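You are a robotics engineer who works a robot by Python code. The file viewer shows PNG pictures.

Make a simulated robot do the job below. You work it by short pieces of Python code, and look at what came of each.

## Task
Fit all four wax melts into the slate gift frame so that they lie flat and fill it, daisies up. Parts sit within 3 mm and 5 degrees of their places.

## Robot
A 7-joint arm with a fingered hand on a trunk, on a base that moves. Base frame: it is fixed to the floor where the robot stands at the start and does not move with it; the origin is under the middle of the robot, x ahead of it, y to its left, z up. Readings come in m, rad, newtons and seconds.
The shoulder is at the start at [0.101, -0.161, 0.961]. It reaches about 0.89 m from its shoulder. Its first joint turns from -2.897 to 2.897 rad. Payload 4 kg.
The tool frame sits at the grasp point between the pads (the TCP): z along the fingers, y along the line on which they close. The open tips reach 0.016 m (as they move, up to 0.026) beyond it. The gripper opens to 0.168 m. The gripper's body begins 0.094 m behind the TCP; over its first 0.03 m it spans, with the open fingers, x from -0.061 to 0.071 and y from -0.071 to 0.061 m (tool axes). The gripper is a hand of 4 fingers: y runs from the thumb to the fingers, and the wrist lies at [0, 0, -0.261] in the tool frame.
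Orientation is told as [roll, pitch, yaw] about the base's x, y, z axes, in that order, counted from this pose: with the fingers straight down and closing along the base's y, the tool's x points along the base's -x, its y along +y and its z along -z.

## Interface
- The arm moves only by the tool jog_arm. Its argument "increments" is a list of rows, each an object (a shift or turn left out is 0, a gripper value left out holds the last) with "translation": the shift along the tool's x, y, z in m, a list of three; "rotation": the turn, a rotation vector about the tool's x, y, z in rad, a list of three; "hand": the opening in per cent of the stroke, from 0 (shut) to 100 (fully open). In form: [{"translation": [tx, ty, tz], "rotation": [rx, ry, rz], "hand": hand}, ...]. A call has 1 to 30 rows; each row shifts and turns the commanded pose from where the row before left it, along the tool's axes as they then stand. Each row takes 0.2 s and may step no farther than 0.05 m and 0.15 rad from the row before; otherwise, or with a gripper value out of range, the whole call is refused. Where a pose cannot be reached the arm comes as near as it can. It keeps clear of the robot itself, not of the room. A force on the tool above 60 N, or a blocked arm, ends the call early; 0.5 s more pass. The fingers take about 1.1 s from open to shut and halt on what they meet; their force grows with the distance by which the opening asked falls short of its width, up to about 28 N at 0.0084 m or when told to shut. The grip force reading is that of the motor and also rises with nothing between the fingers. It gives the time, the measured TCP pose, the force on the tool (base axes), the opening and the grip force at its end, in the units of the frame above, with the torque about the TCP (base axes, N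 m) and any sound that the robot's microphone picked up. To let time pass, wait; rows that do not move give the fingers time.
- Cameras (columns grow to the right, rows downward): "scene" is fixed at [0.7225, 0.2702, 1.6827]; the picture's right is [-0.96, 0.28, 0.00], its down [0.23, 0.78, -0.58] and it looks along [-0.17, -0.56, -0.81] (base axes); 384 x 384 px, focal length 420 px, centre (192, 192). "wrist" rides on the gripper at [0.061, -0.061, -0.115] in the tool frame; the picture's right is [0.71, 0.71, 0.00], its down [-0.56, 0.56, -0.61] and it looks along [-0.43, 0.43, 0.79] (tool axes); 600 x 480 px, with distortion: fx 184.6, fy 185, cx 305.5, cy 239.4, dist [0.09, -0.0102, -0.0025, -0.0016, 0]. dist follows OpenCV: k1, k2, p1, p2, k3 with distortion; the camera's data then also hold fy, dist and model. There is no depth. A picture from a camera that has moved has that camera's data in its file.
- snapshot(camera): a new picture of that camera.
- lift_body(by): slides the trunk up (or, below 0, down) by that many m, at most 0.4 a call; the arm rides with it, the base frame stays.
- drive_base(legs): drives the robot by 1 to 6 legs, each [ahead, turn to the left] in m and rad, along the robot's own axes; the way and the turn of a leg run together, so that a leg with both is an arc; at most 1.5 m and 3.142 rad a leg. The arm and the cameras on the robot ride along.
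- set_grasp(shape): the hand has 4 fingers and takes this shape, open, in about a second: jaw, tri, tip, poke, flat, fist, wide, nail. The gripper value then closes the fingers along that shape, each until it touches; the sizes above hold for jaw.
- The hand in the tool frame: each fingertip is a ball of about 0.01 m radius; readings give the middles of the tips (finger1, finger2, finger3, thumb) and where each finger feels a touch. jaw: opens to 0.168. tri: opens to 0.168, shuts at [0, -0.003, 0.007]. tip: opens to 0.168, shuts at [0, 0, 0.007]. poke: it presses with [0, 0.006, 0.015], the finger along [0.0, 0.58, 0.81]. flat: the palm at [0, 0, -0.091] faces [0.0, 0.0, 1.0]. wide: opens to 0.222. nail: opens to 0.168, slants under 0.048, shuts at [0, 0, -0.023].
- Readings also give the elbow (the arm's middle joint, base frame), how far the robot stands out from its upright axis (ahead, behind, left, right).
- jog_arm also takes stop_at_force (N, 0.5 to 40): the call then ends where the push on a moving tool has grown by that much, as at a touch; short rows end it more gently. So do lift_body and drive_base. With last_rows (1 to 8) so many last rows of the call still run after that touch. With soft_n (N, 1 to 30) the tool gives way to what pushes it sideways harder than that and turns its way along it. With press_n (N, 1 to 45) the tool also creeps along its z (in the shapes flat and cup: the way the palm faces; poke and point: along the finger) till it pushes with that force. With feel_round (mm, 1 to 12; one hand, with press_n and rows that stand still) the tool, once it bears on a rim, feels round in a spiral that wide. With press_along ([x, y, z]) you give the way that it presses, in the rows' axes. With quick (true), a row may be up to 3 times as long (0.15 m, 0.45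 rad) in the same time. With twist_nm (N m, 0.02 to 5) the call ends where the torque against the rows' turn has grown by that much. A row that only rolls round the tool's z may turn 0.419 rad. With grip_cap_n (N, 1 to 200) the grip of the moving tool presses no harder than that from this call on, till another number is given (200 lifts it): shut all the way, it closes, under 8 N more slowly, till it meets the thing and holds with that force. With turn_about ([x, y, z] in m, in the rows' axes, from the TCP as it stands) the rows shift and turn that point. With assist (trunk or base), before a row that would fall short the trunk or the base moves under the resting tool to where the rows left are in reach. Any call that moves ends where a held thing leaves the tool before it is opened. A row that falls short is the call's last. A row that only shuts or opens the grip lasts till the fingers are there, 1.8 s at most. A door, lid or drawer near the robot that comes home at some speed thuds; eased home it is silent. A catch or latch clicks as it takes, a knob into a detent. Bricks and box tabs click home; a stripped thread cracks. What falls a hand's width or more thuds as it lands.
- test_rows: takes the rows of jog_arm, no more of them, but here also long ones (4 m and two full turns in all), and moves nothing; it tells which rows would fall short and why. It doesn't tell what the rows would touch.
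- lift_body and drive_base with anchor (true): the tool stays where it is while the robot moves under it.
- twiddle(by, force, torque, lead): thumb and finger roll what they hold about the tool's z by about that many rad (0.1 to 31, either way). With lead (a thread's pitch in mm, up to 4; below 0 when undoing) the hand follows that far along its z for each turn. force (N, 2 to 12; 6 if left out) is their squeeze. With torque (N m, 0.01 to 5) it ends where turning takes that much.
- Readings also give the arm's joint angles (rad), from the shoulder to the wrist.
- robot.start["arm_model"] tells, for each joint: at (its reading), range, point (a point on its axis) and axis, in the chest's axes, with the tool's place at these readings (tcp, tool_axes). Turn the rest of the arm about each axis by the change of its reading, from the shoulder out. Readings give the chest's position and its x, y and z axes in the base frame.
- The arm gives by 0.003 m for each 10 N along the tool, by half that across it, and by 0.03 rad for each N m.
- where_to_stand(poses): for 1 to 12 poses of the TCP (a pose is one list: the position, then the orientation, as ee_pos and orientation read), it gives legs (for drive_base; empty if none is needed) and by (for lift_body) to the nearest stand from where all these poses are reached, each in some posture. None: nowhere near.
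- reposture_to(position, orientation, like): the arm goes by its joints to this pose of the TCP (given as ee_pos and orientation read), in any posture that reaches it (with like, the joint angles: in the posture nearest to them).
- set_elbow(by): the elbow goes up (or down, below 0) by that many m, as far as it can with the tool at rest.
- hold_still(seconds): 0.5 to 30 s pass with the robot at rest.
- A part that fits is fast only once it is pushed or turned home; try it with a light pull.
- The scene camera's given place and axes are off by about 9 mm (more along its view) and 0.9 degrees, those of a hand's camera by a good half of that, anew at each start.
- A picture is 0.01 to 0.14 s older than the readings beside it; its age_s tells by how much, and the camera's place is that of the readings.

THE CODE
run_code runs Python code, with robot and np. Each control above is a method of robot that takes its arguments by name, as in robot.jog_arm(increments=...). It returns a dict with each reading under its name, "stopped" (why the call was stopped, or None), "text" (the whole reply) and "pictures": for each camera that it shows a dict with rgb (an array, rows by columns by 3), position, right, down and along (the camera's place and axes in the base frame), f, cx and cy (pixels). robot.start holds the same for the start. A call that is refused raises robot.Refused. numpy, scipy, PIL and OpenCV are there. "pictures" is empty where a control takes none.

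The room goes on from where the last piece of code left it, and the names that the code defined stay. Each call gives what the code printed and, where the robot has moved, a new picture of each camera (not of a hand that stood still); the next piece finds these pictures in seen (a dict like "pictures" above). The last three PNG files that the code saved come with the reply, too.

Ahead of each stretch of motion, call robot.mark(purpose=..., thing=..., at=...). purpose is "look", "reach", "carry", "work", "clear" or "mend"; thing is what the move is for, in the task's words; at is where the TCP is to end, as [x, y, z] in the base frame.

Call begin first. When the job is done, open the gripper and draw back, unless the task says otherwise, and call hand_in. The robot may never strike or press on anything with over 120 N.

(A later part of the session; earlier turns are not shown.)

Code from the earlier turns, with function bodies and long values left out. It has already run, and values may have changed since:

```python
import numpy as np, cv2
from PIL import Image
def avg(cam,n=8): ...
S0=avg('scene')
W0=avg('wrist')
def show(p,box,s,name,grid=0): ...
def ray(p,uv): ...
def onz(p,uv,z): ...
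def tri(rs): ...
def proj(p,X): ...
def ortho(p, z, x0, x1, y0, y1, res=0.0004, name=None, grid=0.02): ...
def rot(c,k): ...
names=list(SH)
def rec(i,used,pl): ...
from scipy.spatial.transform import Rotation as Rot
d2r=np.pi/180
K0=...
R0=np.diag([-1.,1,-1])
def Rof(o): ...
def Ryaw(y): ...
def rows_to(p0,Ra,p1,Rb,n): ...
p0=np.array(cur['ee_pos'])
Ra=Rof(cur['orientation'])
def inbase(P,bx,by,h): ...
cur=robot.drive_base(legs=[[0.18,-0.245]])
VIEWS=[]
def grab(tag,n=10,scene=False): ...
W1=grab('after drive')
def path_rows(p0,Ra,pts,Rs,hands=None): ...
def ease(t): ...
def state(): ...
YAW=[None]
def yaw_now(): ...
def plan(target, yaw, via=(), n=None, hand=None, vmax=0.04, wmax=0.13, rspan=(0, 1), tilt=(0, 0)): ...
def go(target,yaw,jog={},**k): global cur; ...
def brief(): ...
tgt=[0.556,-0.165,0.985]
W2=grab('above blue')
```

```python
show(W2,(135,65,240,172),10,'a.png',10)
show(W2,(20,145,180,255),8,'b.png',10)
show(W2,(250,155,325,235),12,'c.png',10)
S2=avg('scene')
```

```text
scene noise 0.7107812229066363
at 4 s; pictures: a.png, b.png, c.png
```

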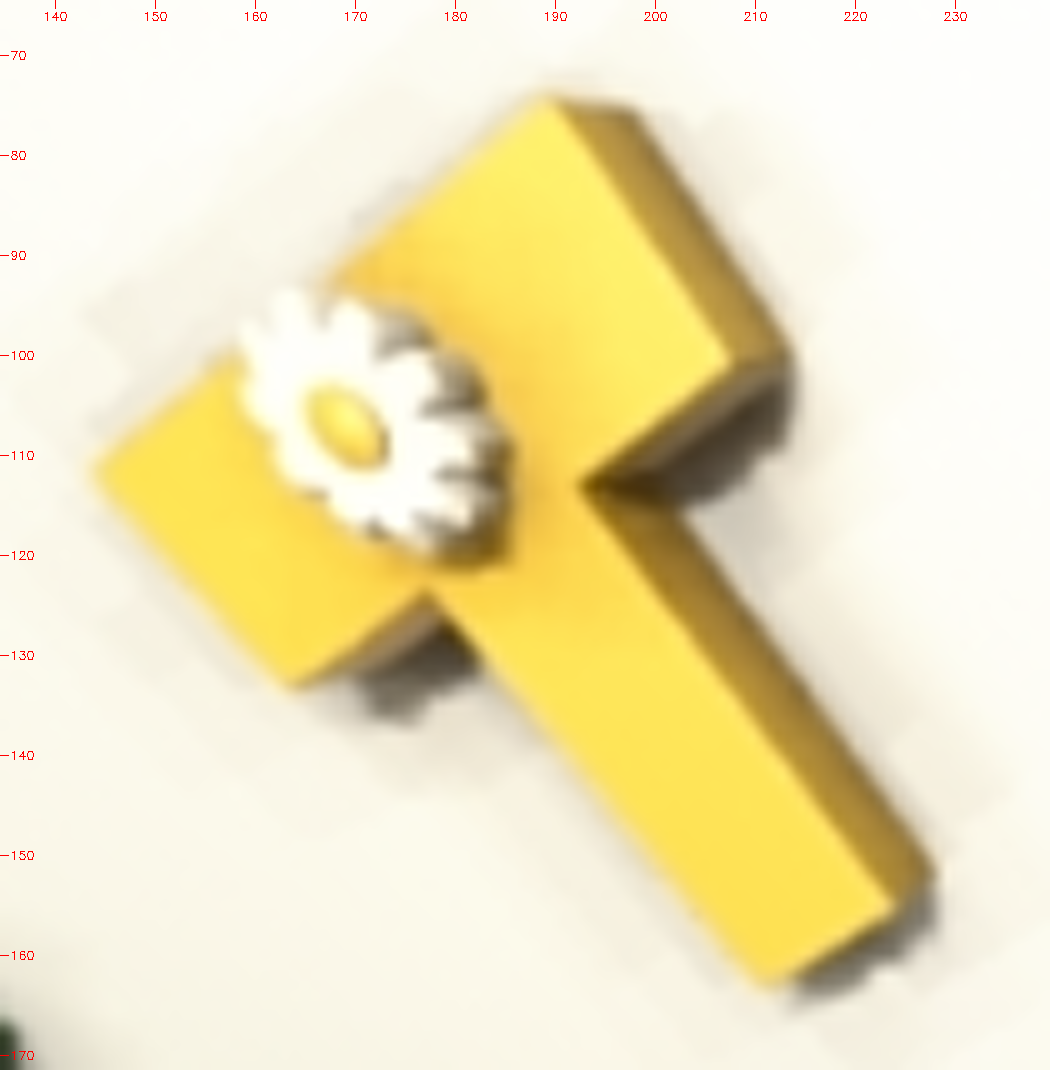

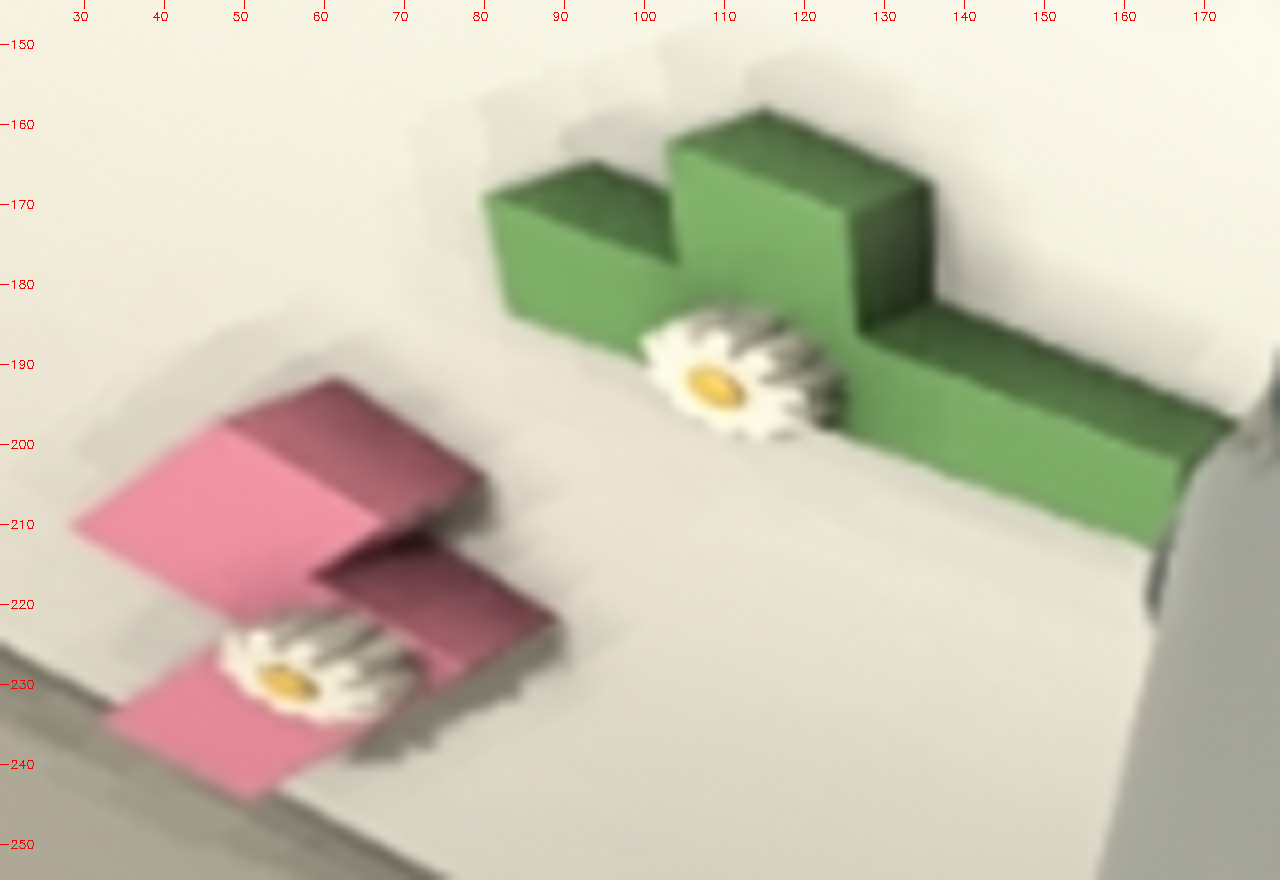

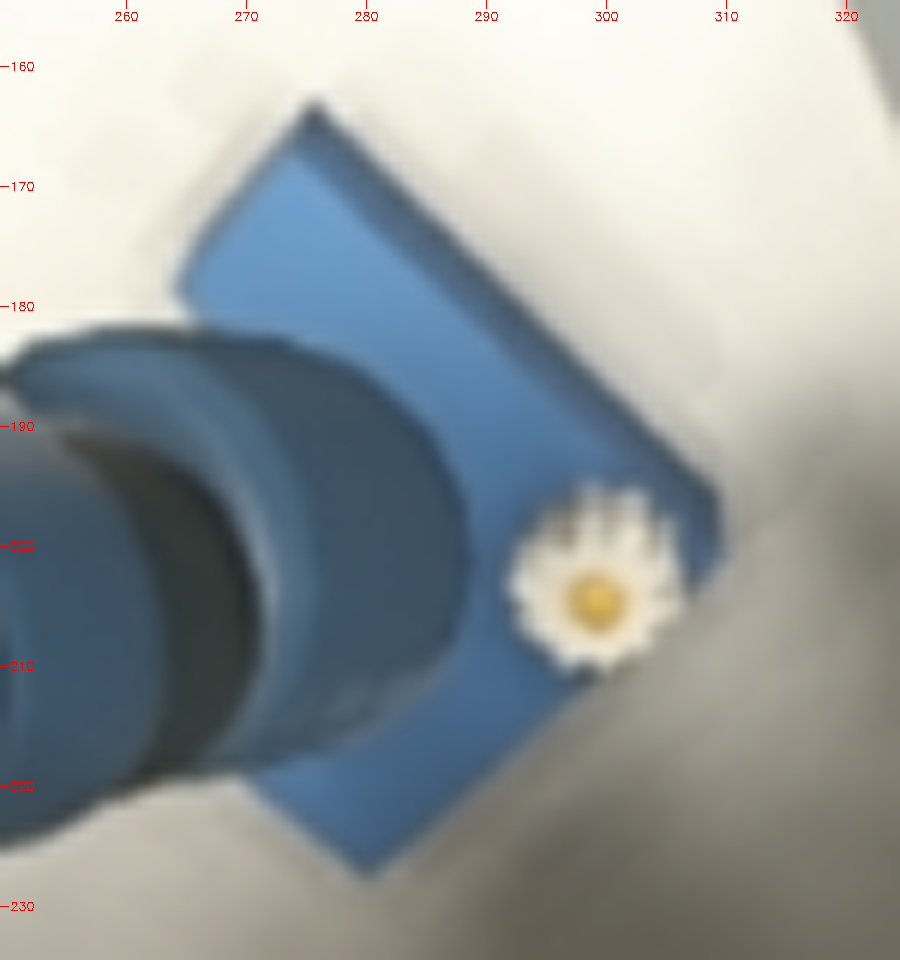

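```python
from scipy.optimize import least_squares
from scipy.ndimage import map_coordinates
POLY={'blue':[(-.5,.5),(-.5,-2.5),(.5,-2.5),(.5,-.5),(2.5,-.5),(2.5,.5)],
'yellow':[(-1.5,-.5),(1.5,-.5),(1.5,.5),(.5,.5),(.5,2.5),(-.5,2.5),(-.5,.5),(-1.5,.5)],
'green':[(-.5,-1.5),(.5,-1.5),(.5,2.5),(-.5,2.5),(-.5,.5),(-1.5,.5),(-1.5,-.5),(-.5,-.5)],
'pink':[(-1.5,-1.5),(.5,-1.5),(.5,-.5),(2.5,-.5),(2.5,.5),(-.5,.5),(-.5,-.5),(-1.5,-.5)]}
def inset(poly,c,g):
    V=np.array(poly)*c;n=len(V);out=[]
    for i in range(n):
        a=V[i]-V[i-1];b=V[(i+1)%n]-V[i];a/=np.linalg.norm(a);b/=np.linalg.norm(b)
        out.append(V[i]+g*(np.array([-a[1],a[0]])+np.array([-b[1],b[0]])))
    return np.array(out)
M=dict(zt=0.88,th=0.013,kh=0.009,kr=0.0075,c=0.019,g=0.0004,fh=0.013,ff=0.003,fa=0.039,fb=0.0485,fw=0.013)
for n,t in zip(names,(3,-13,21,-12)): M[n+'x'],M[n+'y'],M[n+'t']=K0[n][0],K0[n][1],t*d2r
M.update(framex=0.741,framey=-0.141,framet=-32*d2r)
for k in range(6): M['w%d'%k]=0.;M['s%d'%k]=0.
def Rz(t): c,s=np.cos(t),np.sin(t);return np.array([[c,-s,0],[s,c,0],[0,0,1]])
def cam(p,M):
    pre='w' if p.get('dist') is not None else 's'
    A=np.stack([p['right'],p['down'],p['along']],1)
    U,_,Vt=np.linalg.svd(A);A=U@Vt
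    d=np.array([M[pre+str(k)] for k in range(6)])
    pos=p['position']+A@d[:3];A=A@Rot.from_rotvec(d[3:]).as_matrix()
    if 'id' in p and ('v%d_0'%p['id']) in M:
        e=np.array([M['v%d_%d'%(p['id'],k)] for k in range(6)]);Re=Rot.from_rotvec(e[3:]).as_matrix()
        pos=p['tcp']+Re@(pos-p['tcp'])+e[:3];A=Re@A
    q={k:p[k] for k in ('f','cx','cy','fy','dist','rgb') if k in p}
    q.update(position=pos,right=A[:,0],down=A[:,1],along=A[:,2]);return q
def vert(M,n,i,lev):
    if n=='frame':
        sx,sy=[(-1,-1),(1,-1),(1,1),(-1,1)][i%4];w=M['fw'] if i<4 else 0
        v=np.array([sx*(M['fa']+w),sy*(M['fb']+w),0]);z=M['zt']+(M['fh'] if lev else (0 if i<4 else M['ff']))
    elif i=='k': v=np.zeros(3);z=M['zt']+M['th']+M['kh']
    else:
        v=np.append(inset(POLY[n],M['c'],M['g'])[i],0);z=M['zt']+lev*M['th']
    return Rz(M[n+'t'])@v+[M[n+'x'],M[n+'y'],z]
W0['tcp']=np.array(robot.start['ee_pos']);W0['ori']=np.array(robot.start['orientation']);W0['tag']='start'
VIEWS.insert(0,W0)
for i,p in enumerate(VIEWS): p['id']=i
OBS=[(W2,'yellow',0,1,(189.3,74)),(W2,'yellow',0,0,(197.6,75.3)),(W2,'yellow',7,1,(207.7,100.7)),(W2,'yellow',7,0,(214,100)),(W2,'yellow',6,1,(192.2,113)),(W2,'yellow',5,1,(224.2,155)),(W2,'yellow',5,0,(228.2,151.8)),(W2,'yellow',4,1,(211,163.8)),(W2,'yellow',3,1,(177.2,123.5)),(W2,'yellow',2,1,(163.6,133.8)),(W2,'yellow',1,1,(143.3,111.6)),(W2,'yellow','k',1,(169.2,107.3)),
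(W2,'green',0,1,(80,169.2)),(W2,'green',0,0,(93.8,164.4)),(W2,'green',1,1,(83,183.5)),(W2,'green',6,1,(102.8,162.3)),(W2,'green',6,0,(115.2,157.8)),(W2,'green',5,1,(125.4,171)),(W2,'green',5,0,(136,167.3)),(W2,'green',4,1,(127,186)),(W2,'green',7,1,(104.5,177.6)),(W2,'green','k',1,(109,193)),
(W2,'pink',0,1,(47.5,197.3)),(W2,'pink',0,0,(61.5,191.4)),(W2,'pink',7,1,(67.5,210)),(W2,'pink',7,0,(80.5,204)),(W2,'pink',1,1,(28.3,210.2)),(W2,'pink',6,1,(58,216.5)),(W2,'pink',5,1,(77.7,228)),(W2,'pink',5,0,(89.6,222)),(W2,'pink',3,1,(32.2,234.4)),(W2,'pink',4,1,(51,244.8)),(W2,'pink','k',1,(55.4,229.8)),
(W2,'blue',1,0,(275.7,162.6)),(W2,'blue',1,1,(274,166.6)),(W2,'blue',2,1,(263.8,178.5)),(W2,'blue',5,1,(280.2,228)),(W2,'blue','k',1,(299.2,204.6)),
(W1,'yellow','k',1,(272.8,226.7)),(W1,'green','k',1,(248.6,261.4)),(W1,'blue','k',1,(331,246.2)),(W1,'pink','k',1,(226.5,281.5)),(W1,'blue',5,1,(323,257.6)),(W1,'blue',2,1,(310.8,237.3)),(W1,'yellow',4,1,(287,238.8)),(W1,'green',2,1,(268.7,264)),
(W1,'frame',1,1,(292.3,304)),(W1,'frame',2,1,(322.6,294.7)),(W1,'frame',3,0,(304.7,264.3)),(W1,'frame',0,0,(271.6,276)),(W1,'frame',0,1,(270.6,280.3)),(W1,'frame',7,1,(302.7,273.2)),
(W0,'blue','k',1,(247,253.8)),
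(S0,'blue','k',1,(207.3,231.3)),(S0,'yellow','k',1,(180.6,185)),(S0,'green','k',1,(127.3,196)),(S0,'pink','k',1,(82.8,199.4)),
(S0,'blue',4,1,(185.6,236.8)),(S0,'blue',5,0,(188.7,247)),(S0,'yellow',4,1,(177.2,204.5)),(S0,'pink',4,1,(62.6,206.3)),(S0,'green',2,1,(136,214.5))]
for i,uv in zip((5,4,7,6,1,0,3,2),[(118,238),(152.6,246.4),(136.3,288),(100.3,278.4),(115,231.3),(160.5,242.6),(141,296.5),(91.3,282.6)]): OBS.append((S0,'frame',i,1,uv))
PRI={}
for k in range(3): PRI['w%d'%k]=(0,0.003);PRI['w%d'%(k+3)]=(0,0.006);PRI['s%d'%k]=(0,0.007);PRI['s%d'%(k+3)]=(0,0.01)
PRI.update(ff=(0.003,0.002),g=(0.0004,0.001),kr=(0.0075,0.001))
for p in VIEWS:
    for k in range(6): M['v%d_%d'%(p['id'],k)]=0.;PRI['v%d_%d'%(p['id'],k)]=(0,0.0005 if k<3 else 0.002)
keys=list(M)
def res(x):
    m=dict(zip(keys,x));C={id(p):cam(p,m) for p in VIEWS+[S0]}
    r=[(proj(C[id(p)],vert(m,n,i,l))[0]-uv)/0.35 for p,n,i,l,uv in OBS]
    return np.concatenate(r+[[(m[k]-a)/s for k,(a,s) in PRI.items()]])
sol=least_squares(res,[M[k] for k in keys],loss='soft_l1',x_scale=0.001)
M=dict(zip(keys,sol.x));sd=dict(zip(keys,np.sqrt(np.diag(np.linalg.inv(sol.jac.T@sol.jac)))))
for k in keys:
    if k[0]!='v': print(k,round(M[k],4),round(sd[k],4),end=' | ')
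rr=res(sol.x)[:2*len(OBS)].reshape(-1,2)*0.35
print('\nrms',rr.std())
for o,r in zip(OBS,rr):
    if np.linalg.norm(r)>0.7: print(o[0].get('tag'),o[1:],r.round(2))
```

```text
zt 0.88 0.0036 | th 0.0149 0.0003 | kh 0.0097 0.0003 | kr 0.0075 0.001 | c 0.0189 0.0002 | g 0.0006 0.0001 | fh -0.011 0.0018 | ff 0.003 0.002 | fa 0.0394 0.0006 | fb 0.0496 0.0006 | fw 0.0124 0.001 | bluex 0.5736 0.0029 | bluey -0.156 0.0027 | bluet 0.0534 0.0074 | yellowx 0.5951 0.0031 | yellowy -0.2909 0.0028 | yellowt -0.2433 0.0058 | greenx 0.7179 0.0037 | greeny -0.2969 0.0031 | greent 0.3522 0.0073 | pinkx 0.8157 0.0042 | pinky -0.3179 0.0034 | pinkt -0.2356 0.0061 | framex 0.7537 0.0037 | framey -0.1554 0.0032 | framet -0.5632 0.0085 | w0 -0.0005 0.0027 | s0 -0.0034 0.0062 | w1 0.0012 0.0028 | s1 0.0011 0.0055 | w2 -0.0 0.0028 | s2 0.0047 0.0062 | w3 -0.0014 0.0029 | s3 -0.0028 0.006 | w4 0.0018 0.003 | s4 -0.0078 0.007 | w5 -0.0065 0.0046 | s5 0.0133 0.0049 | 
rms 6.644940115469201
above blue ('green', 4, 1, (127, 186)) [-0.42  0.62]
above blue ('green', 7, 1, (104.5, 177.6)) [0.48 0.66]
after drive ('blue', 2, 1, (310.8, 237.3)) [0.02 1.03]
after drive ('frame', 1, 1, (292.3, 304)) [-25.88 -33.2 ]
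after drive ('frame', 2, 1, (322.6, 294.7)) [-34.55   0.15]
after drive ('frame', 3, 0, (304.7, 264.3)) [13.31 24.33]
after drive ('frame', 0, 0, (271.6, 276)) [ 27.38 -14.08]
after drive ('frame', 0, 1, (270.6, 280.3)) [ 28.51 -21.3 ]
after drive ('frame', 7, 1, (302.7, 273.2)) [ 9.7 11.2]
None ('frame', 4, 1, (152.6, 246.4)) [-0.7  -0.18]
None ('frame', 1, 1, (115, 231.3)) [-0.22  0.68]
None ('frame', 0, 1, (160.5, 242.6)) [-1.4   0.05]
None ('frame', 3, 1, (141, 296.5)) [-0.93 -1.42]
None ('frame', 2, 1, (91.3, 282.6)) [ 1.29 -0.07]
at 4 s; pictures: none, as the robot has not moved
```

```python
OBS=[o for o in OBS if not(o[0] is W1 and o[1]=='frame')]+[(W1,'frame',2,1,(292.3,304)),(W1,'frame',3,1,(322.6,294.7)),(W1,'frame',0,0,(304.7,264.3)),(W1,'frame',1,0,(271.6,276)),(W1,'frame',1,1,(270.6,280.3)),(W1,'frame',4,1,(302.7,273.2))]
M['fh']=0.013
sol=least_squares(res,[M[k] for k in keys],loss='soft_l1',x_scale=0.001)
M=dict(zip(keys,sol.x));sd=dict(zip(keys,np.sqrt(np.diag(np.linalg.inv(sol.jac.T@sol.jac)))))
for k in keys:
    if k[0]!='v': print(k,round(M[k],4),round(sd[k],4),end=' | ')
rr=res(sol.x)[:2*len(OBS)].reshape(-1,2)*0.35
print('\nrms',rr.std())
for o,r in zip(OBS,rr):
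    if np.linalg.norm(r)>0.7: print(o[0].get('tag'),o[1:],r.round(2))
def edges3d(M,n):
    E=[]
    if n=='frame':
        for b in (0,4):
            for i in range(4):
                for l in (0,1): E.append(((b+i,l),(b+(i+1)%4,l)))
    else:
        N=len(POLY[n])
        for i in range(N):
            for l in (0,1): E.append(((i,l),((i+1)%N,l)))
    return E
def overlay(p,M,box,s,name,objs=None,vf=None):
    vf=vf or vert
    q=cam(p,M);x0,y0,x1,y1=box
    c=cv2.resize(np.clip(p['rgb'][y0:y1,x0:x1],0,255).astype(np.uint8),None,fx=s,fy=s,interpolation=cv2.INTER_CUBIC)
    def dr(X,col):
        uv=(proj(q,X)-[x0,y0]+.5)*s-.5
        if np.abs(uv).max()<1e4: cv2.polylines(c,[np.round(uv*16).astype(np.int32)],False,col,1,cv2.LINE_AA,4)
    for n in objs or names+['frame']:
        for a,b in edges3d(M,n):
            A,B=vf(M,n,*a),vf(M,n,*b);dr(A+np.linspace(0,1,8)[:,None]*(B-A),(255,0,0) if a[1] else (0,255,255))
        if n!='frame':
            t=np.linspace(0,2*np.pi,30);dr(vf(M,n,'k',1)+M['kr']*np.stack([np.cos(t),np.sin(t),0*t],1),(255,0,255))
    Image.fromarray(c).save(name)
overlay(W2,M,(20,60,330,300),4,'a.png')
overlay(S0,M,(55,172,225,310),7,'b.png')
```

```text
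zt 0.8795 0.0036 | th 0.0149 0.0002 | kh 0.0097 0.0003 | kr 0.0075 0.001 | c 0.019 0.0001 | g 0.0006 0.0001 | fh 0.0165 0.0008 | ff 0.003 0.002 | fa 0.0388 0.0004 | fb 0.0481 0.0005 | fw 0.0132 0.0004 | bluex 0.5729 0.0028 | bluey -0.1559 0.0026 | bluet 0.055 0.0074 | yellowx 0.5946 0.003 | yellowy -0.2911 0.0028 | yellowt -0.2429 0.0058 | greenx 0.7177 0.0035 | greeny -0.2971 0.0031 | greent 0.3527 0.0074 | pinkx 0.8159 0.004 | pinky -0.3181 0.0034 | pinkt -0.2351 0.0061 | framex 0.752 0.0034 | framey -0.1397 0.003 | framet -0.5694 0.0067 | w0 0.0003 0.0026 | s0 -0.0022 0.0056 | w1 0.0011 0.0028 | s1 0.0043 0.0058 | w2 0.0001 0.0028 | s2 0.0009 0.0052 | w3 0.0001 0.0027 | s3 0.0007 0.0059 | w4 0.0005 0.0029 | s4 -0.0082 0.0063 | w5 -0.0072 0.0045 | s5 0.0117 0.0049 | 
rms 0.24347192527481573
above blue ('green', 4, 1, (127, 186)) [-0.44  0.61]
above blue ('green', 7, 1, (104.5, 177.6)) [0.47 0.63]
after drive ('blue', 2, 1, (310.8, 237.3)) [0.18 1.01]
at 4 s; pictures: a.png, b.png
```

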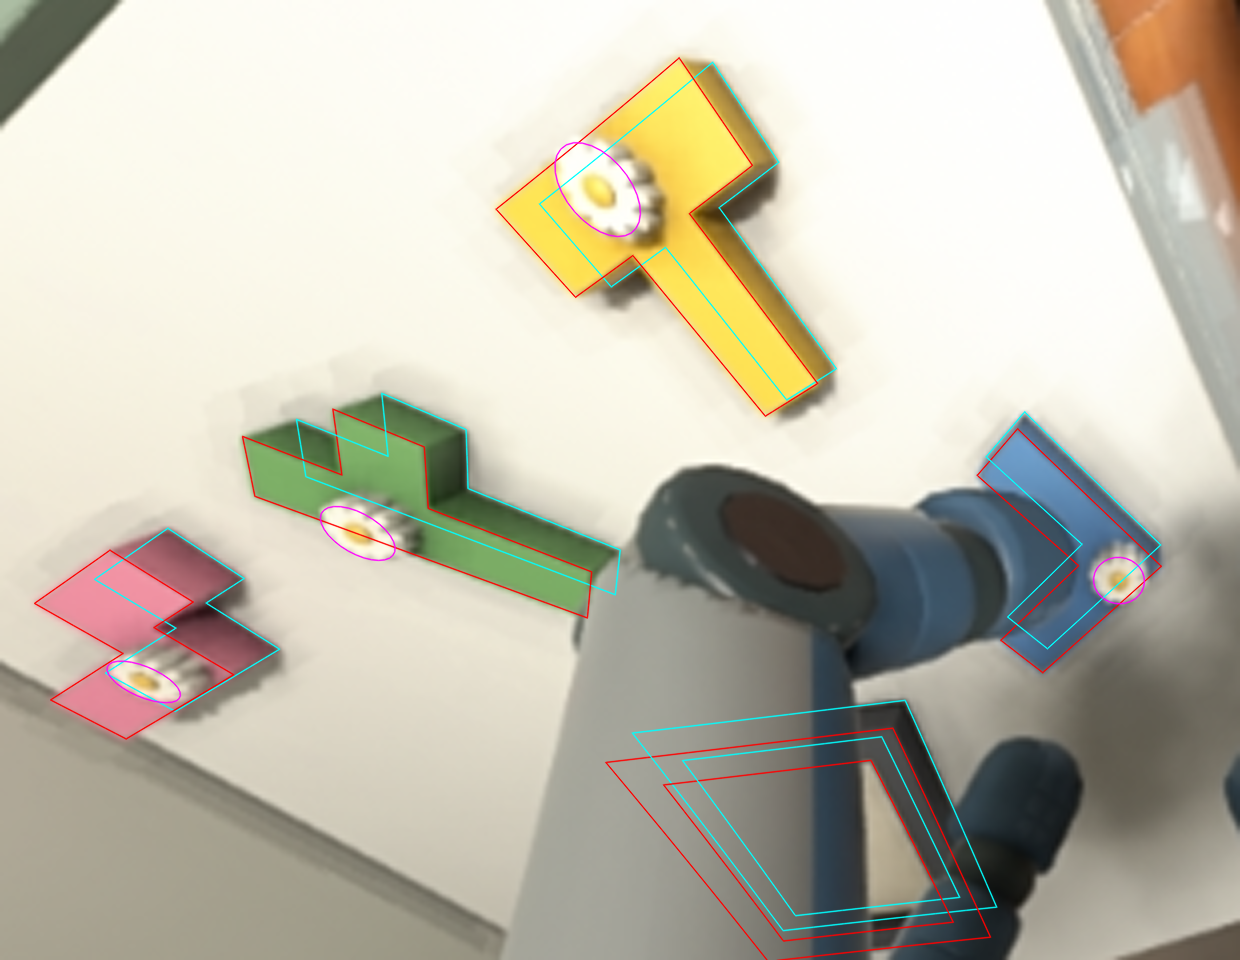

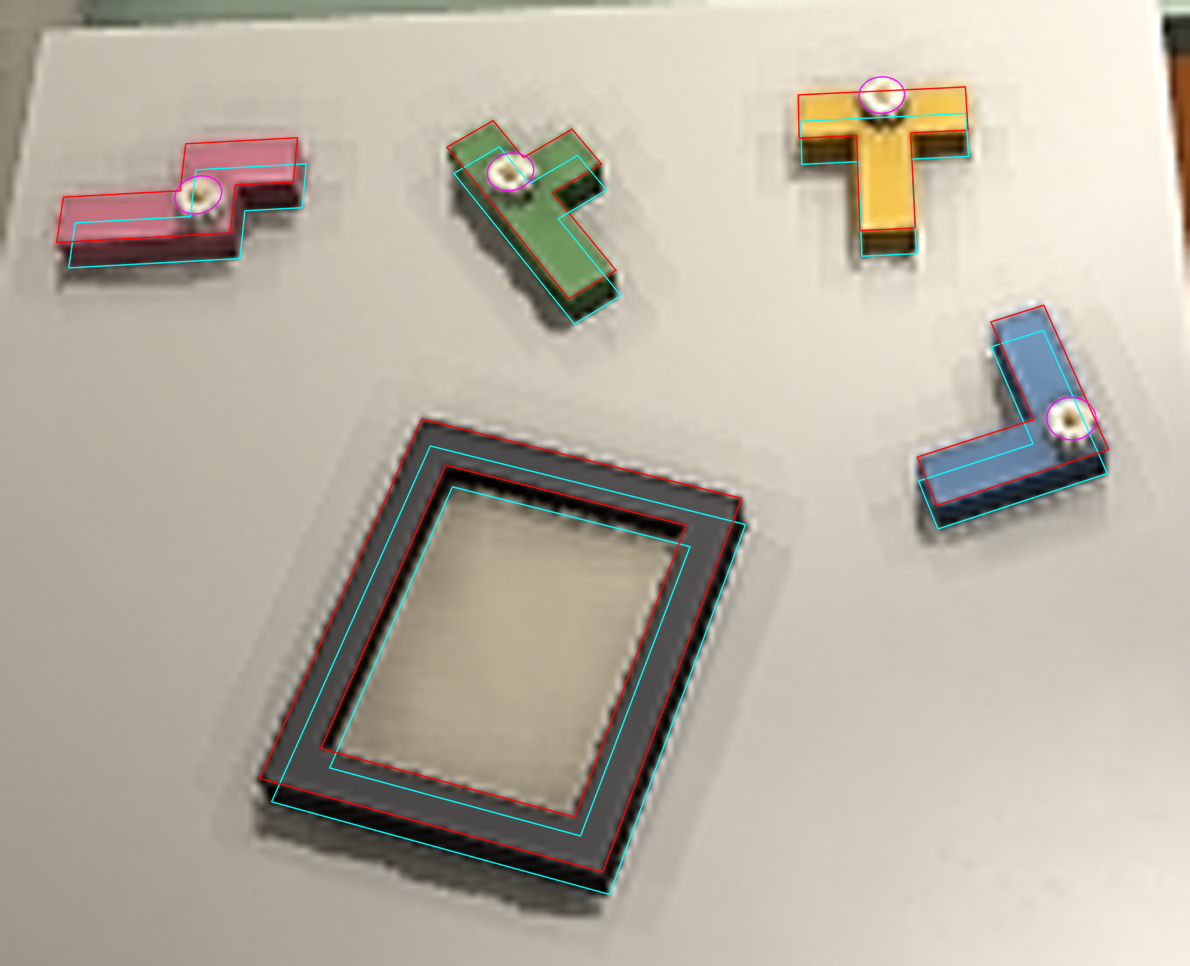

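```python
W2['tips']=np.array(cur['fingertips']);W1['tips']=np.array(robot.start['fingertips'])
def tipov(p,M,box,s,name):
    q=cam(p,M);x0,y0,x1,y1=box
    c=cv2.resize(np.clip((p['rgb'][y0:y1,x0:x1]/255)**0.7*255,0,255).astype(np.uint8),None,fx=s,fy=s,interpolation=cv2.INTER_CUBIC)
    R=Rof(p['ori'])
    for t in p['tips']:
        X=p['tcp']+R@t;d=X-q['position'];d/=np.linalg.norm(d);a=np.cross(d,[0,0,1]);a/=np.linalg.norm(a);b=np.cross(d,a)
        th=np.linspace(0,2*np.pi,40)[:,None]
        uv=(proj(q,X+0.01*(np.cos(th)*a+np.sin(th)*b))-[x0,y0]+.5)*s-.5
        cv2.polylines(c,[np.round(uv*16).astype(np.int32)],False,(255,0,0),1,cv2.LINE_AA,4)
    Image.fromarray(c).save(name)
tipov(W2,M,(220,165,400,300),7,'a.png')
tipov(W1,M,(130,90,490,330),3,'b.png')
show(S2,(170,150,270,260),9,'c.png')
print(Rof(W2['ori']).T@(W2['position']-W2['tcp']),Rof(W1['ori']).T@(W1['position']-W1['tcp']),Rof(W0['ori']).T@(W0['position']-W0['tcp']))
```

```text
[ 0.06121405 -0.06064606 -0.11400647] [ 0.06091353 -0.05932533 -0.11583914] [ 0.06066748 -0.06171629 -0.11625991]
at 4 s; pictures: a.png, b.png, c.png
```

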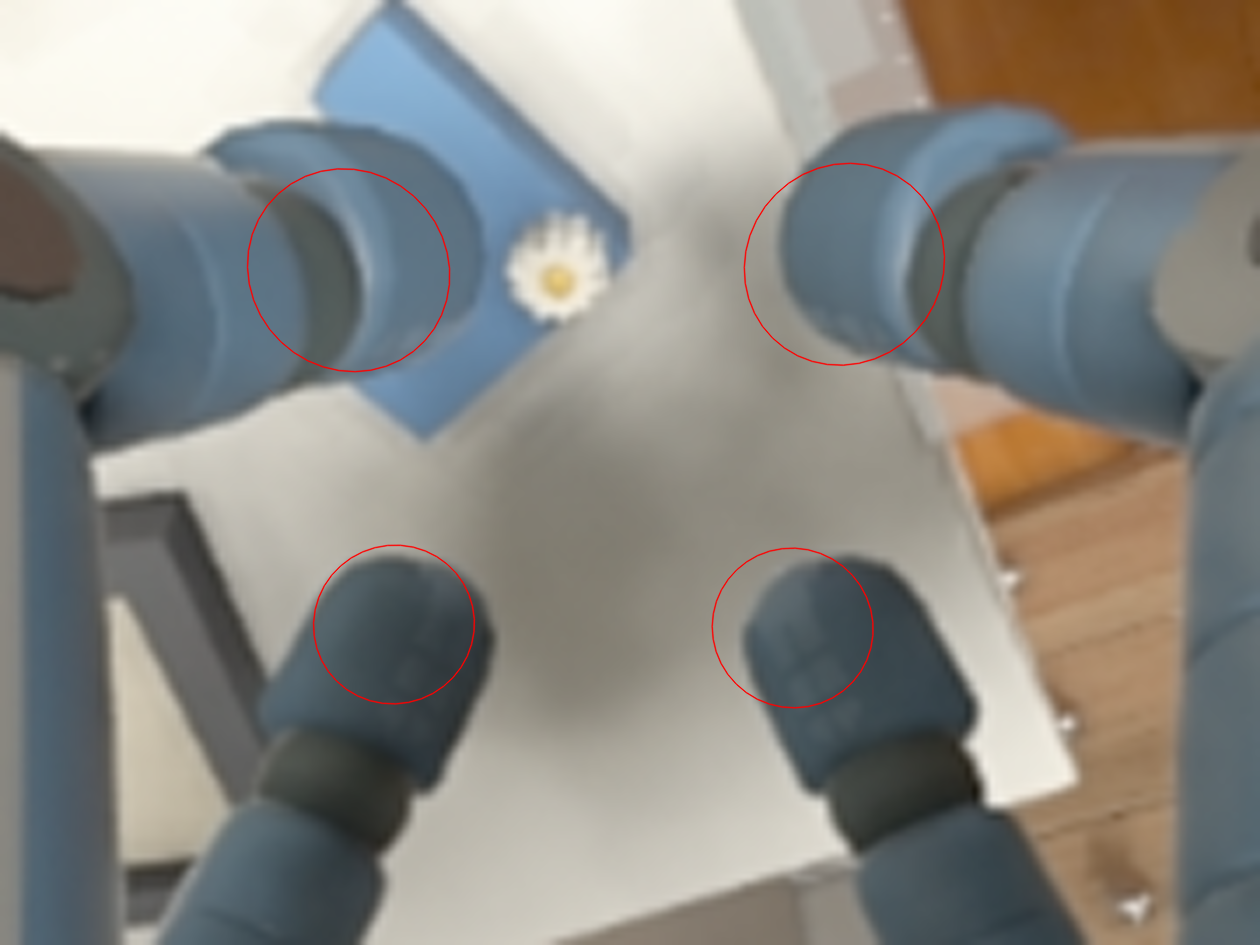

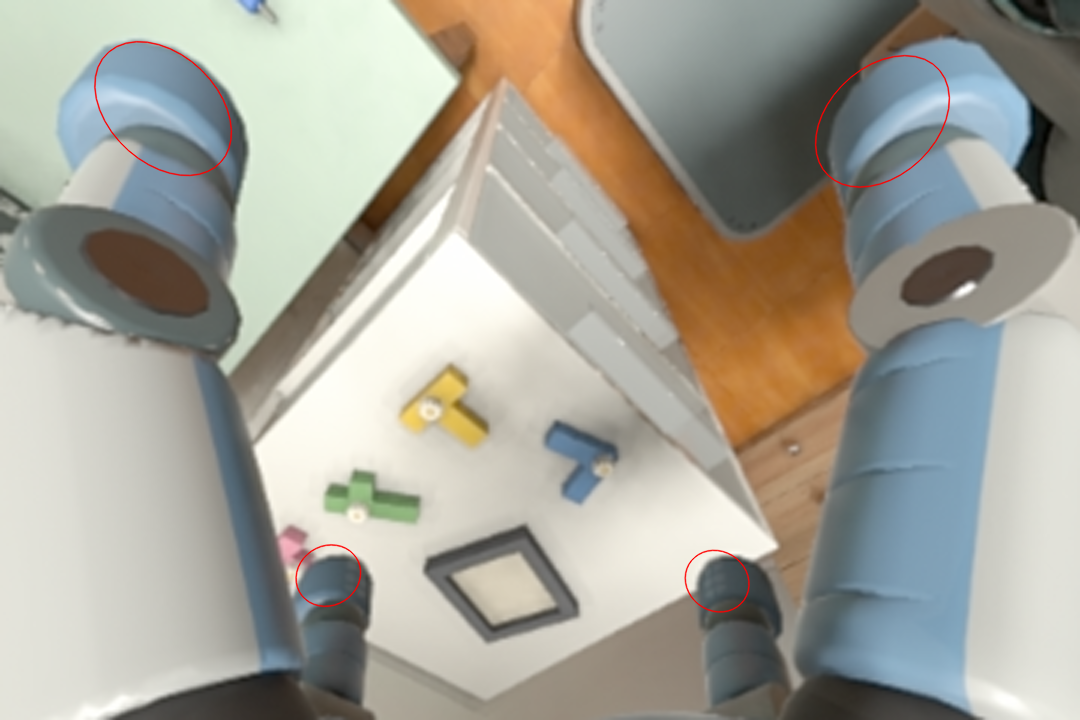

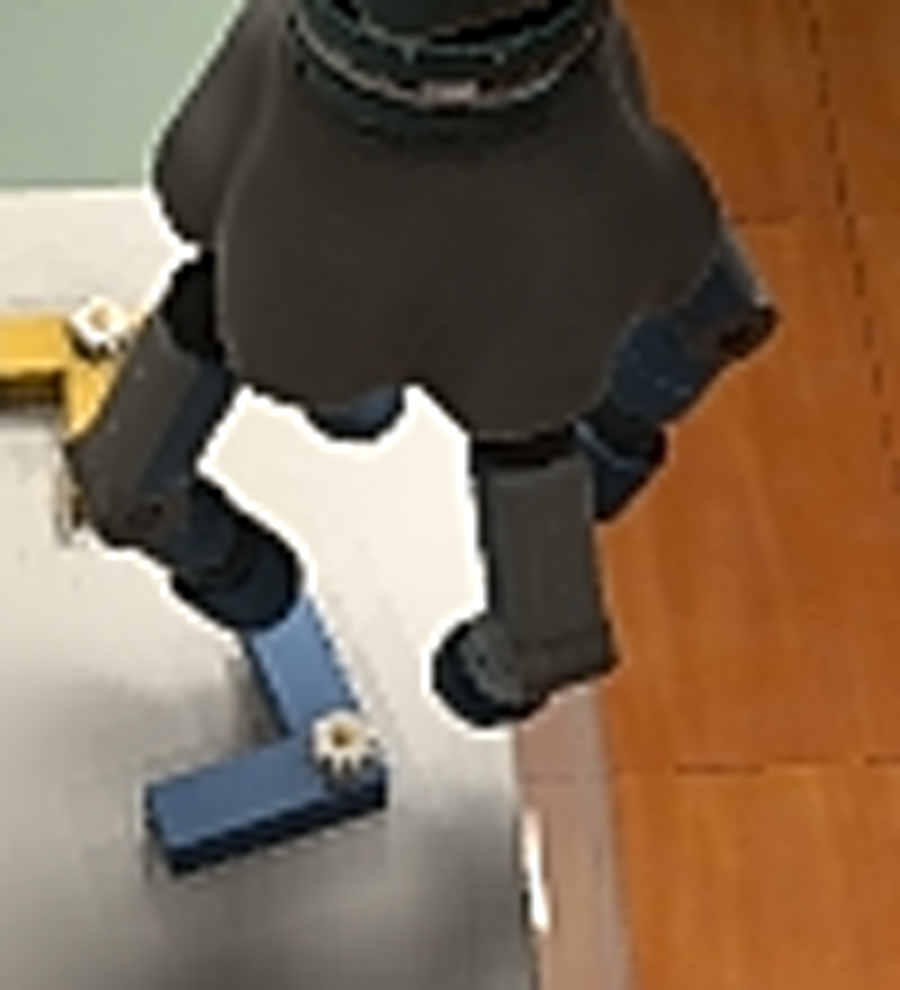

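```python
PRI['w0']=(-0.0026,0.0005);PRI['w1']=(0,0.002);PRI['w2']=(0,0.002)
sol=least_squares(res,[M[k] for k in keys],loss='soft_l1',x_scale=0.001);M=dict(zip(keys,sol.x))
print({k:round(M[k],4) for k in keys if k[0]!='v'})
tgt=[M['bluex'],M['bluey'],0.932]
robot.mark(purpose='reach',thing='blue wax melt',at=[M['bluex'],M['bluey'],0.912])
go(tgt,M['bluet'],via=[[M['bluex'],M['bluey'],0.96]],hand=17,vmax=0.02);
W3=grab('near blue');W3['id']=3;W3['tips']=np.array(cur['fingertips'])
overlay(W3,M,(200,130,400,300),6,'a.png')
tipov(W3,M,(220,165,400,300),7,'b.png')
```

```text
{'zt': np.float64(0.8785), 'th': np.float64(0.015), 'kh': np.float64(0.0097), 'kr': np.float64(0.0075), 'c': np.float64(0.019), 'g': np.float64(0.0006), 'fh': np.float64(0.0167), 'ff': np.float64(0.003), 'fa': np.float64(0.0389), 'fb': np.float64(0.0482), 'fw': np.float64(0.0132), 'bluex': np.float64(0.575), 'bluey': np.float64(-0.1578), 'bluet': np.float64(0.0547), 'yellowx': np.float64(0.5966), 'yellowy': np.float64(-0.2934), 'yellowt': np.float64(-0.2434), 'greenx': np.float64(0.7201), 'greeny': np.float64(-0.2995), 'greent': np.float64(0.3524), 'pinkx': np.float64(0.8185), 'pinky': np.float64(-0.3206), 'pinkt': np.float64(-0.2356), 'framex': np.float64(0.7544), 'framey': np.float64(-0.1416), 'framet': np.float64(-0.5695), 'w0': np.float64(-0.0026), 's0': np.float64(-0.0036), 'w1': np.float64(0.0005), 's1': np.float64(0.0039), 'w2': np.float64(0.0001), 's2': np.float64(0.0005), 'w3': np.float64(-0.0006), 's3': np.float64(0.0009), 'w4': np.float64(0.0007), 's4': np.float64(-0.0094), 'w5': np.float64(-0.0068), 's5': np.float64(0.0123)}
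{'stopped': None, 'time': 5.0, 'ee_pos': [0.5735, -0.1581, 0.9309], 'orientation': [0.002, 0.0, 0.056], 'wrist_force': [0.1, 0.4, 0.2], 'wrist_torque': [-0.03, -0.04, -0.02], 'finger_gap': 0.0286, 'finger_force': 0.1, 'fingertips': [[0.0228, 0.0003, 0.0062], [-0.0001, 0.0221, 0.0053], [-0.0233, 0.0007, 0.0058], [0.0011, -0.0236, 0.0058]], 'joint angles': [0.944, -1.293, -0.091, 2.192, -0.005, 1.04, -1.511]}
["joints allow a turn about the tool's z of: [5.061, -1.396]"]
at 5 s; pictures: scene, wrist, a.png, b.png
```

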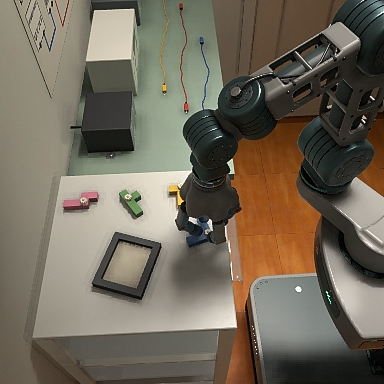

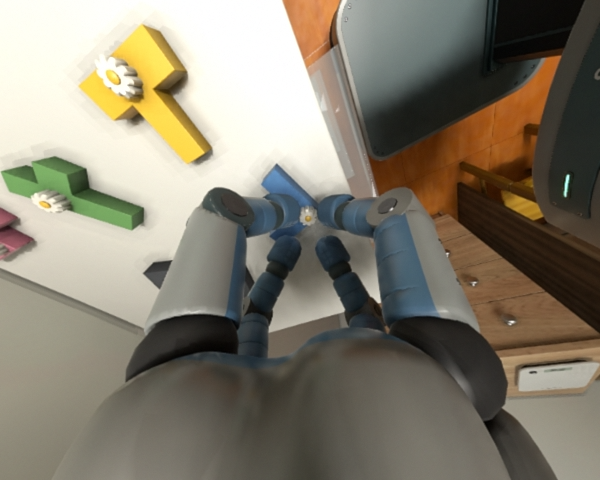

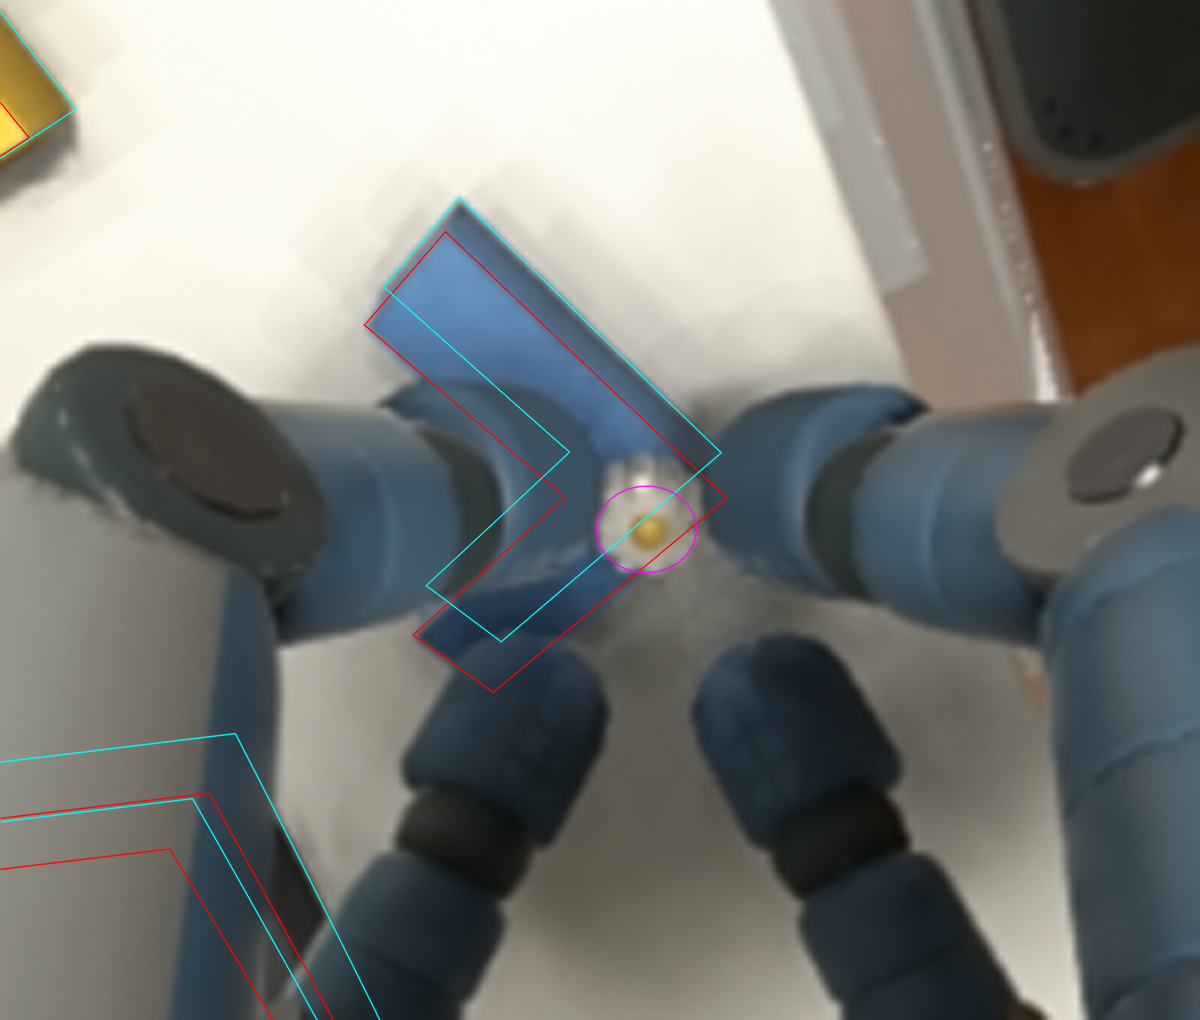

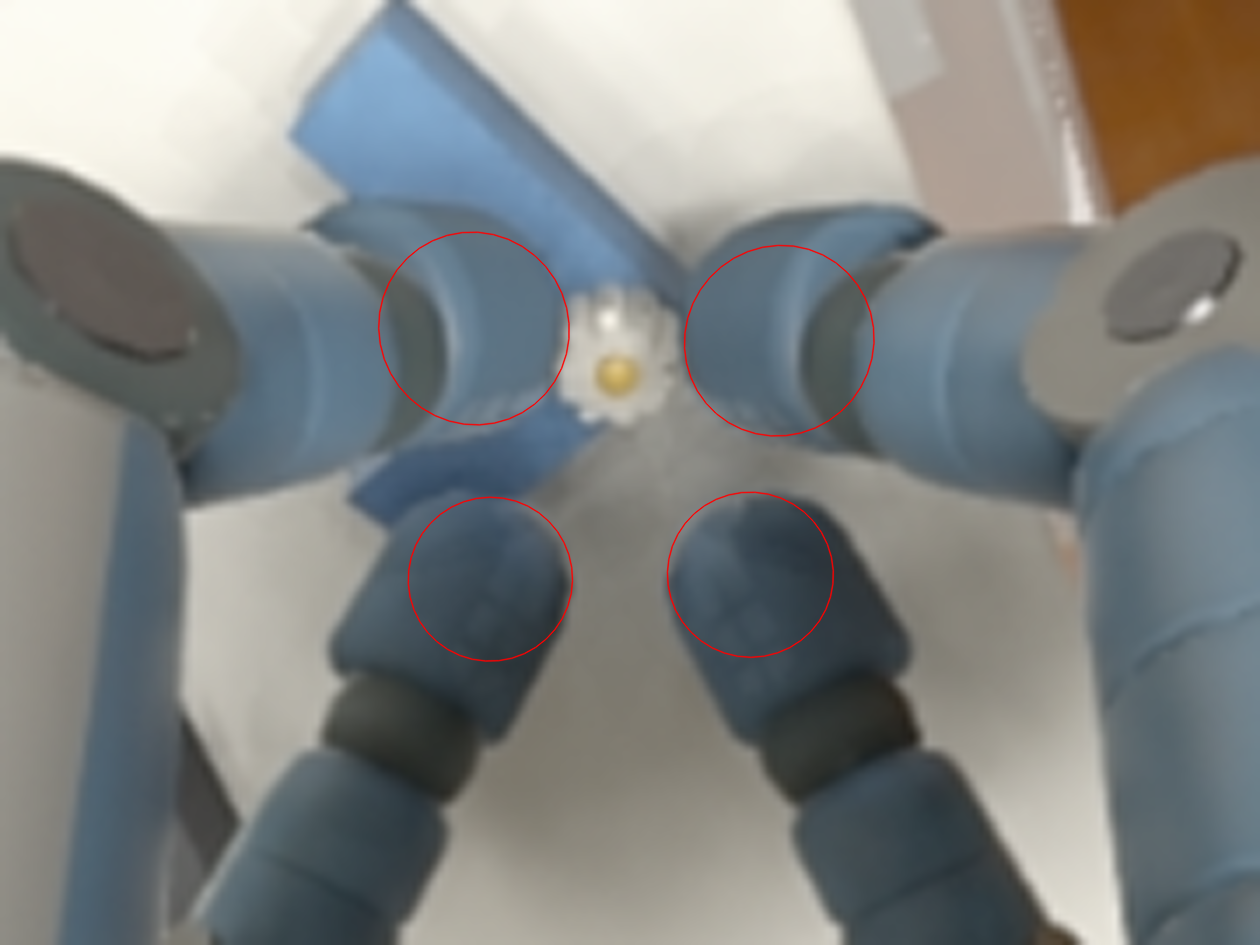

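```python
CO=np.array([0.061,-0.061,-0.115])
def camaxes(p):
    A=np.stack([p['right'],p['down'],p['along']],1);U,_,Vt=np.linalg.svd(A);return U@Vt
a=np.array([-CO[0],-CO[1],0.0]);
for p in VIEWS:
    print(p['tag'],(Rof(p['ori']).T@camaxes(p)).T.round(4).tolist())
CA=np.mean([Rof(p['ori']).T@camaxes(p) for p in VIEWS],0);print(CA.T)
r_=np.array([1,1,0])/2**.5;al=CA[:,2].copy();h=(al[1]-al[0])/2;al=np.array([-h,h,al[2]]);al/=np.linalg.norm(al);CA=np.stack([r_,np.cross(al,r_),al],1);print(CA.T)
def toolfromcam(p):
    R=camaxes(p)@CA.T;return p['position']-R@CO,R
for p in VIEWS:
    t,R=toolfromcam(p);print(p['tag'],t.round(4),p['tcp'],Rot.from_matrix(R@R0.T).as_euler('xyz').round(4),p['ori'])
print('cmd increments',np.array([0.556,-0.165,0.985])-W1['tcp'],np.array(tgt)-W2['tcp'])
T=[toolfromcam(p)[0] for p in VIEWS];print(T[2]-T[1],T[3]-T[2])
```

```text
start [[0.7065, 0.7077, -0.0016], [-0.5591, 0.5567, -0.6144], [-0.4339, 0.435, 0.789]]
after drive [[0.7072, 0.707, 0.0006], [-0.558, 0.5587, -0.6136], [-0.4342, 0.4336, 0.7896]]
above blue [[0.7062, 0.708, -0.0008], [-0.5591, 0.557, -0.6142], [-0.4344, 0.4341, 0.7892]]
near blue [[0.7048, 0.7094, -0.001], [-0.5606, 0.5562, -0.6135], [-0.4347, 0.4329, 0.7897]]
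[[ 7.06172451e-01  7.08038006e-01 -6.73177928e-04]
 [-5.59203120e-01  5.57145610e-01 -6.13904486e-01]
 [-4.34293245e-01  4.33899439e-01  7.89379451e-01]]
[[ 0.70710678  0.70710678  0.        ]
 [-0.55817579  0.55817579 -0.61390518]
 [-0.43409652  0.43409652  0.78937977]]
start [ 0.3259 -0.2098  1.112 ] [ 0.3256 -0.2092  1.1107] [ 0.0006 -0.0013 -0.0008] [-0.001 -0.002  0.   ]
after drive [ 0.4454 -0.3011  1.1122] [ 0.4449 -0.3026  1.1114] [-0.0008  0.0008 -0.2409] [ 0.     0.001 -0.241]
above blue [ 0.5562 -0.1635  0.9863] [ 0.5564 -0.1639  0.9873] [ 0.0018 -0.0037  0.0527] [ 0.001 -0.004  0.054]
near blue [ 0.5736 -0.1579  0.9307] [ 0.5735 -0.1581  0.9309] [0.0023 0.0011 0.0527] [0.002 0.    0.056]
cmd increments [ 0.1111  0.1376 -0.1264] [ 0.01856651  0.00609091 -0.0553    ]
[ 0.11083866  0.1375289  -0.12586814] [ 0.01735071  0.00563696 -0.05565604]
at 5 s; pictures: none, as the robot has not moved
```

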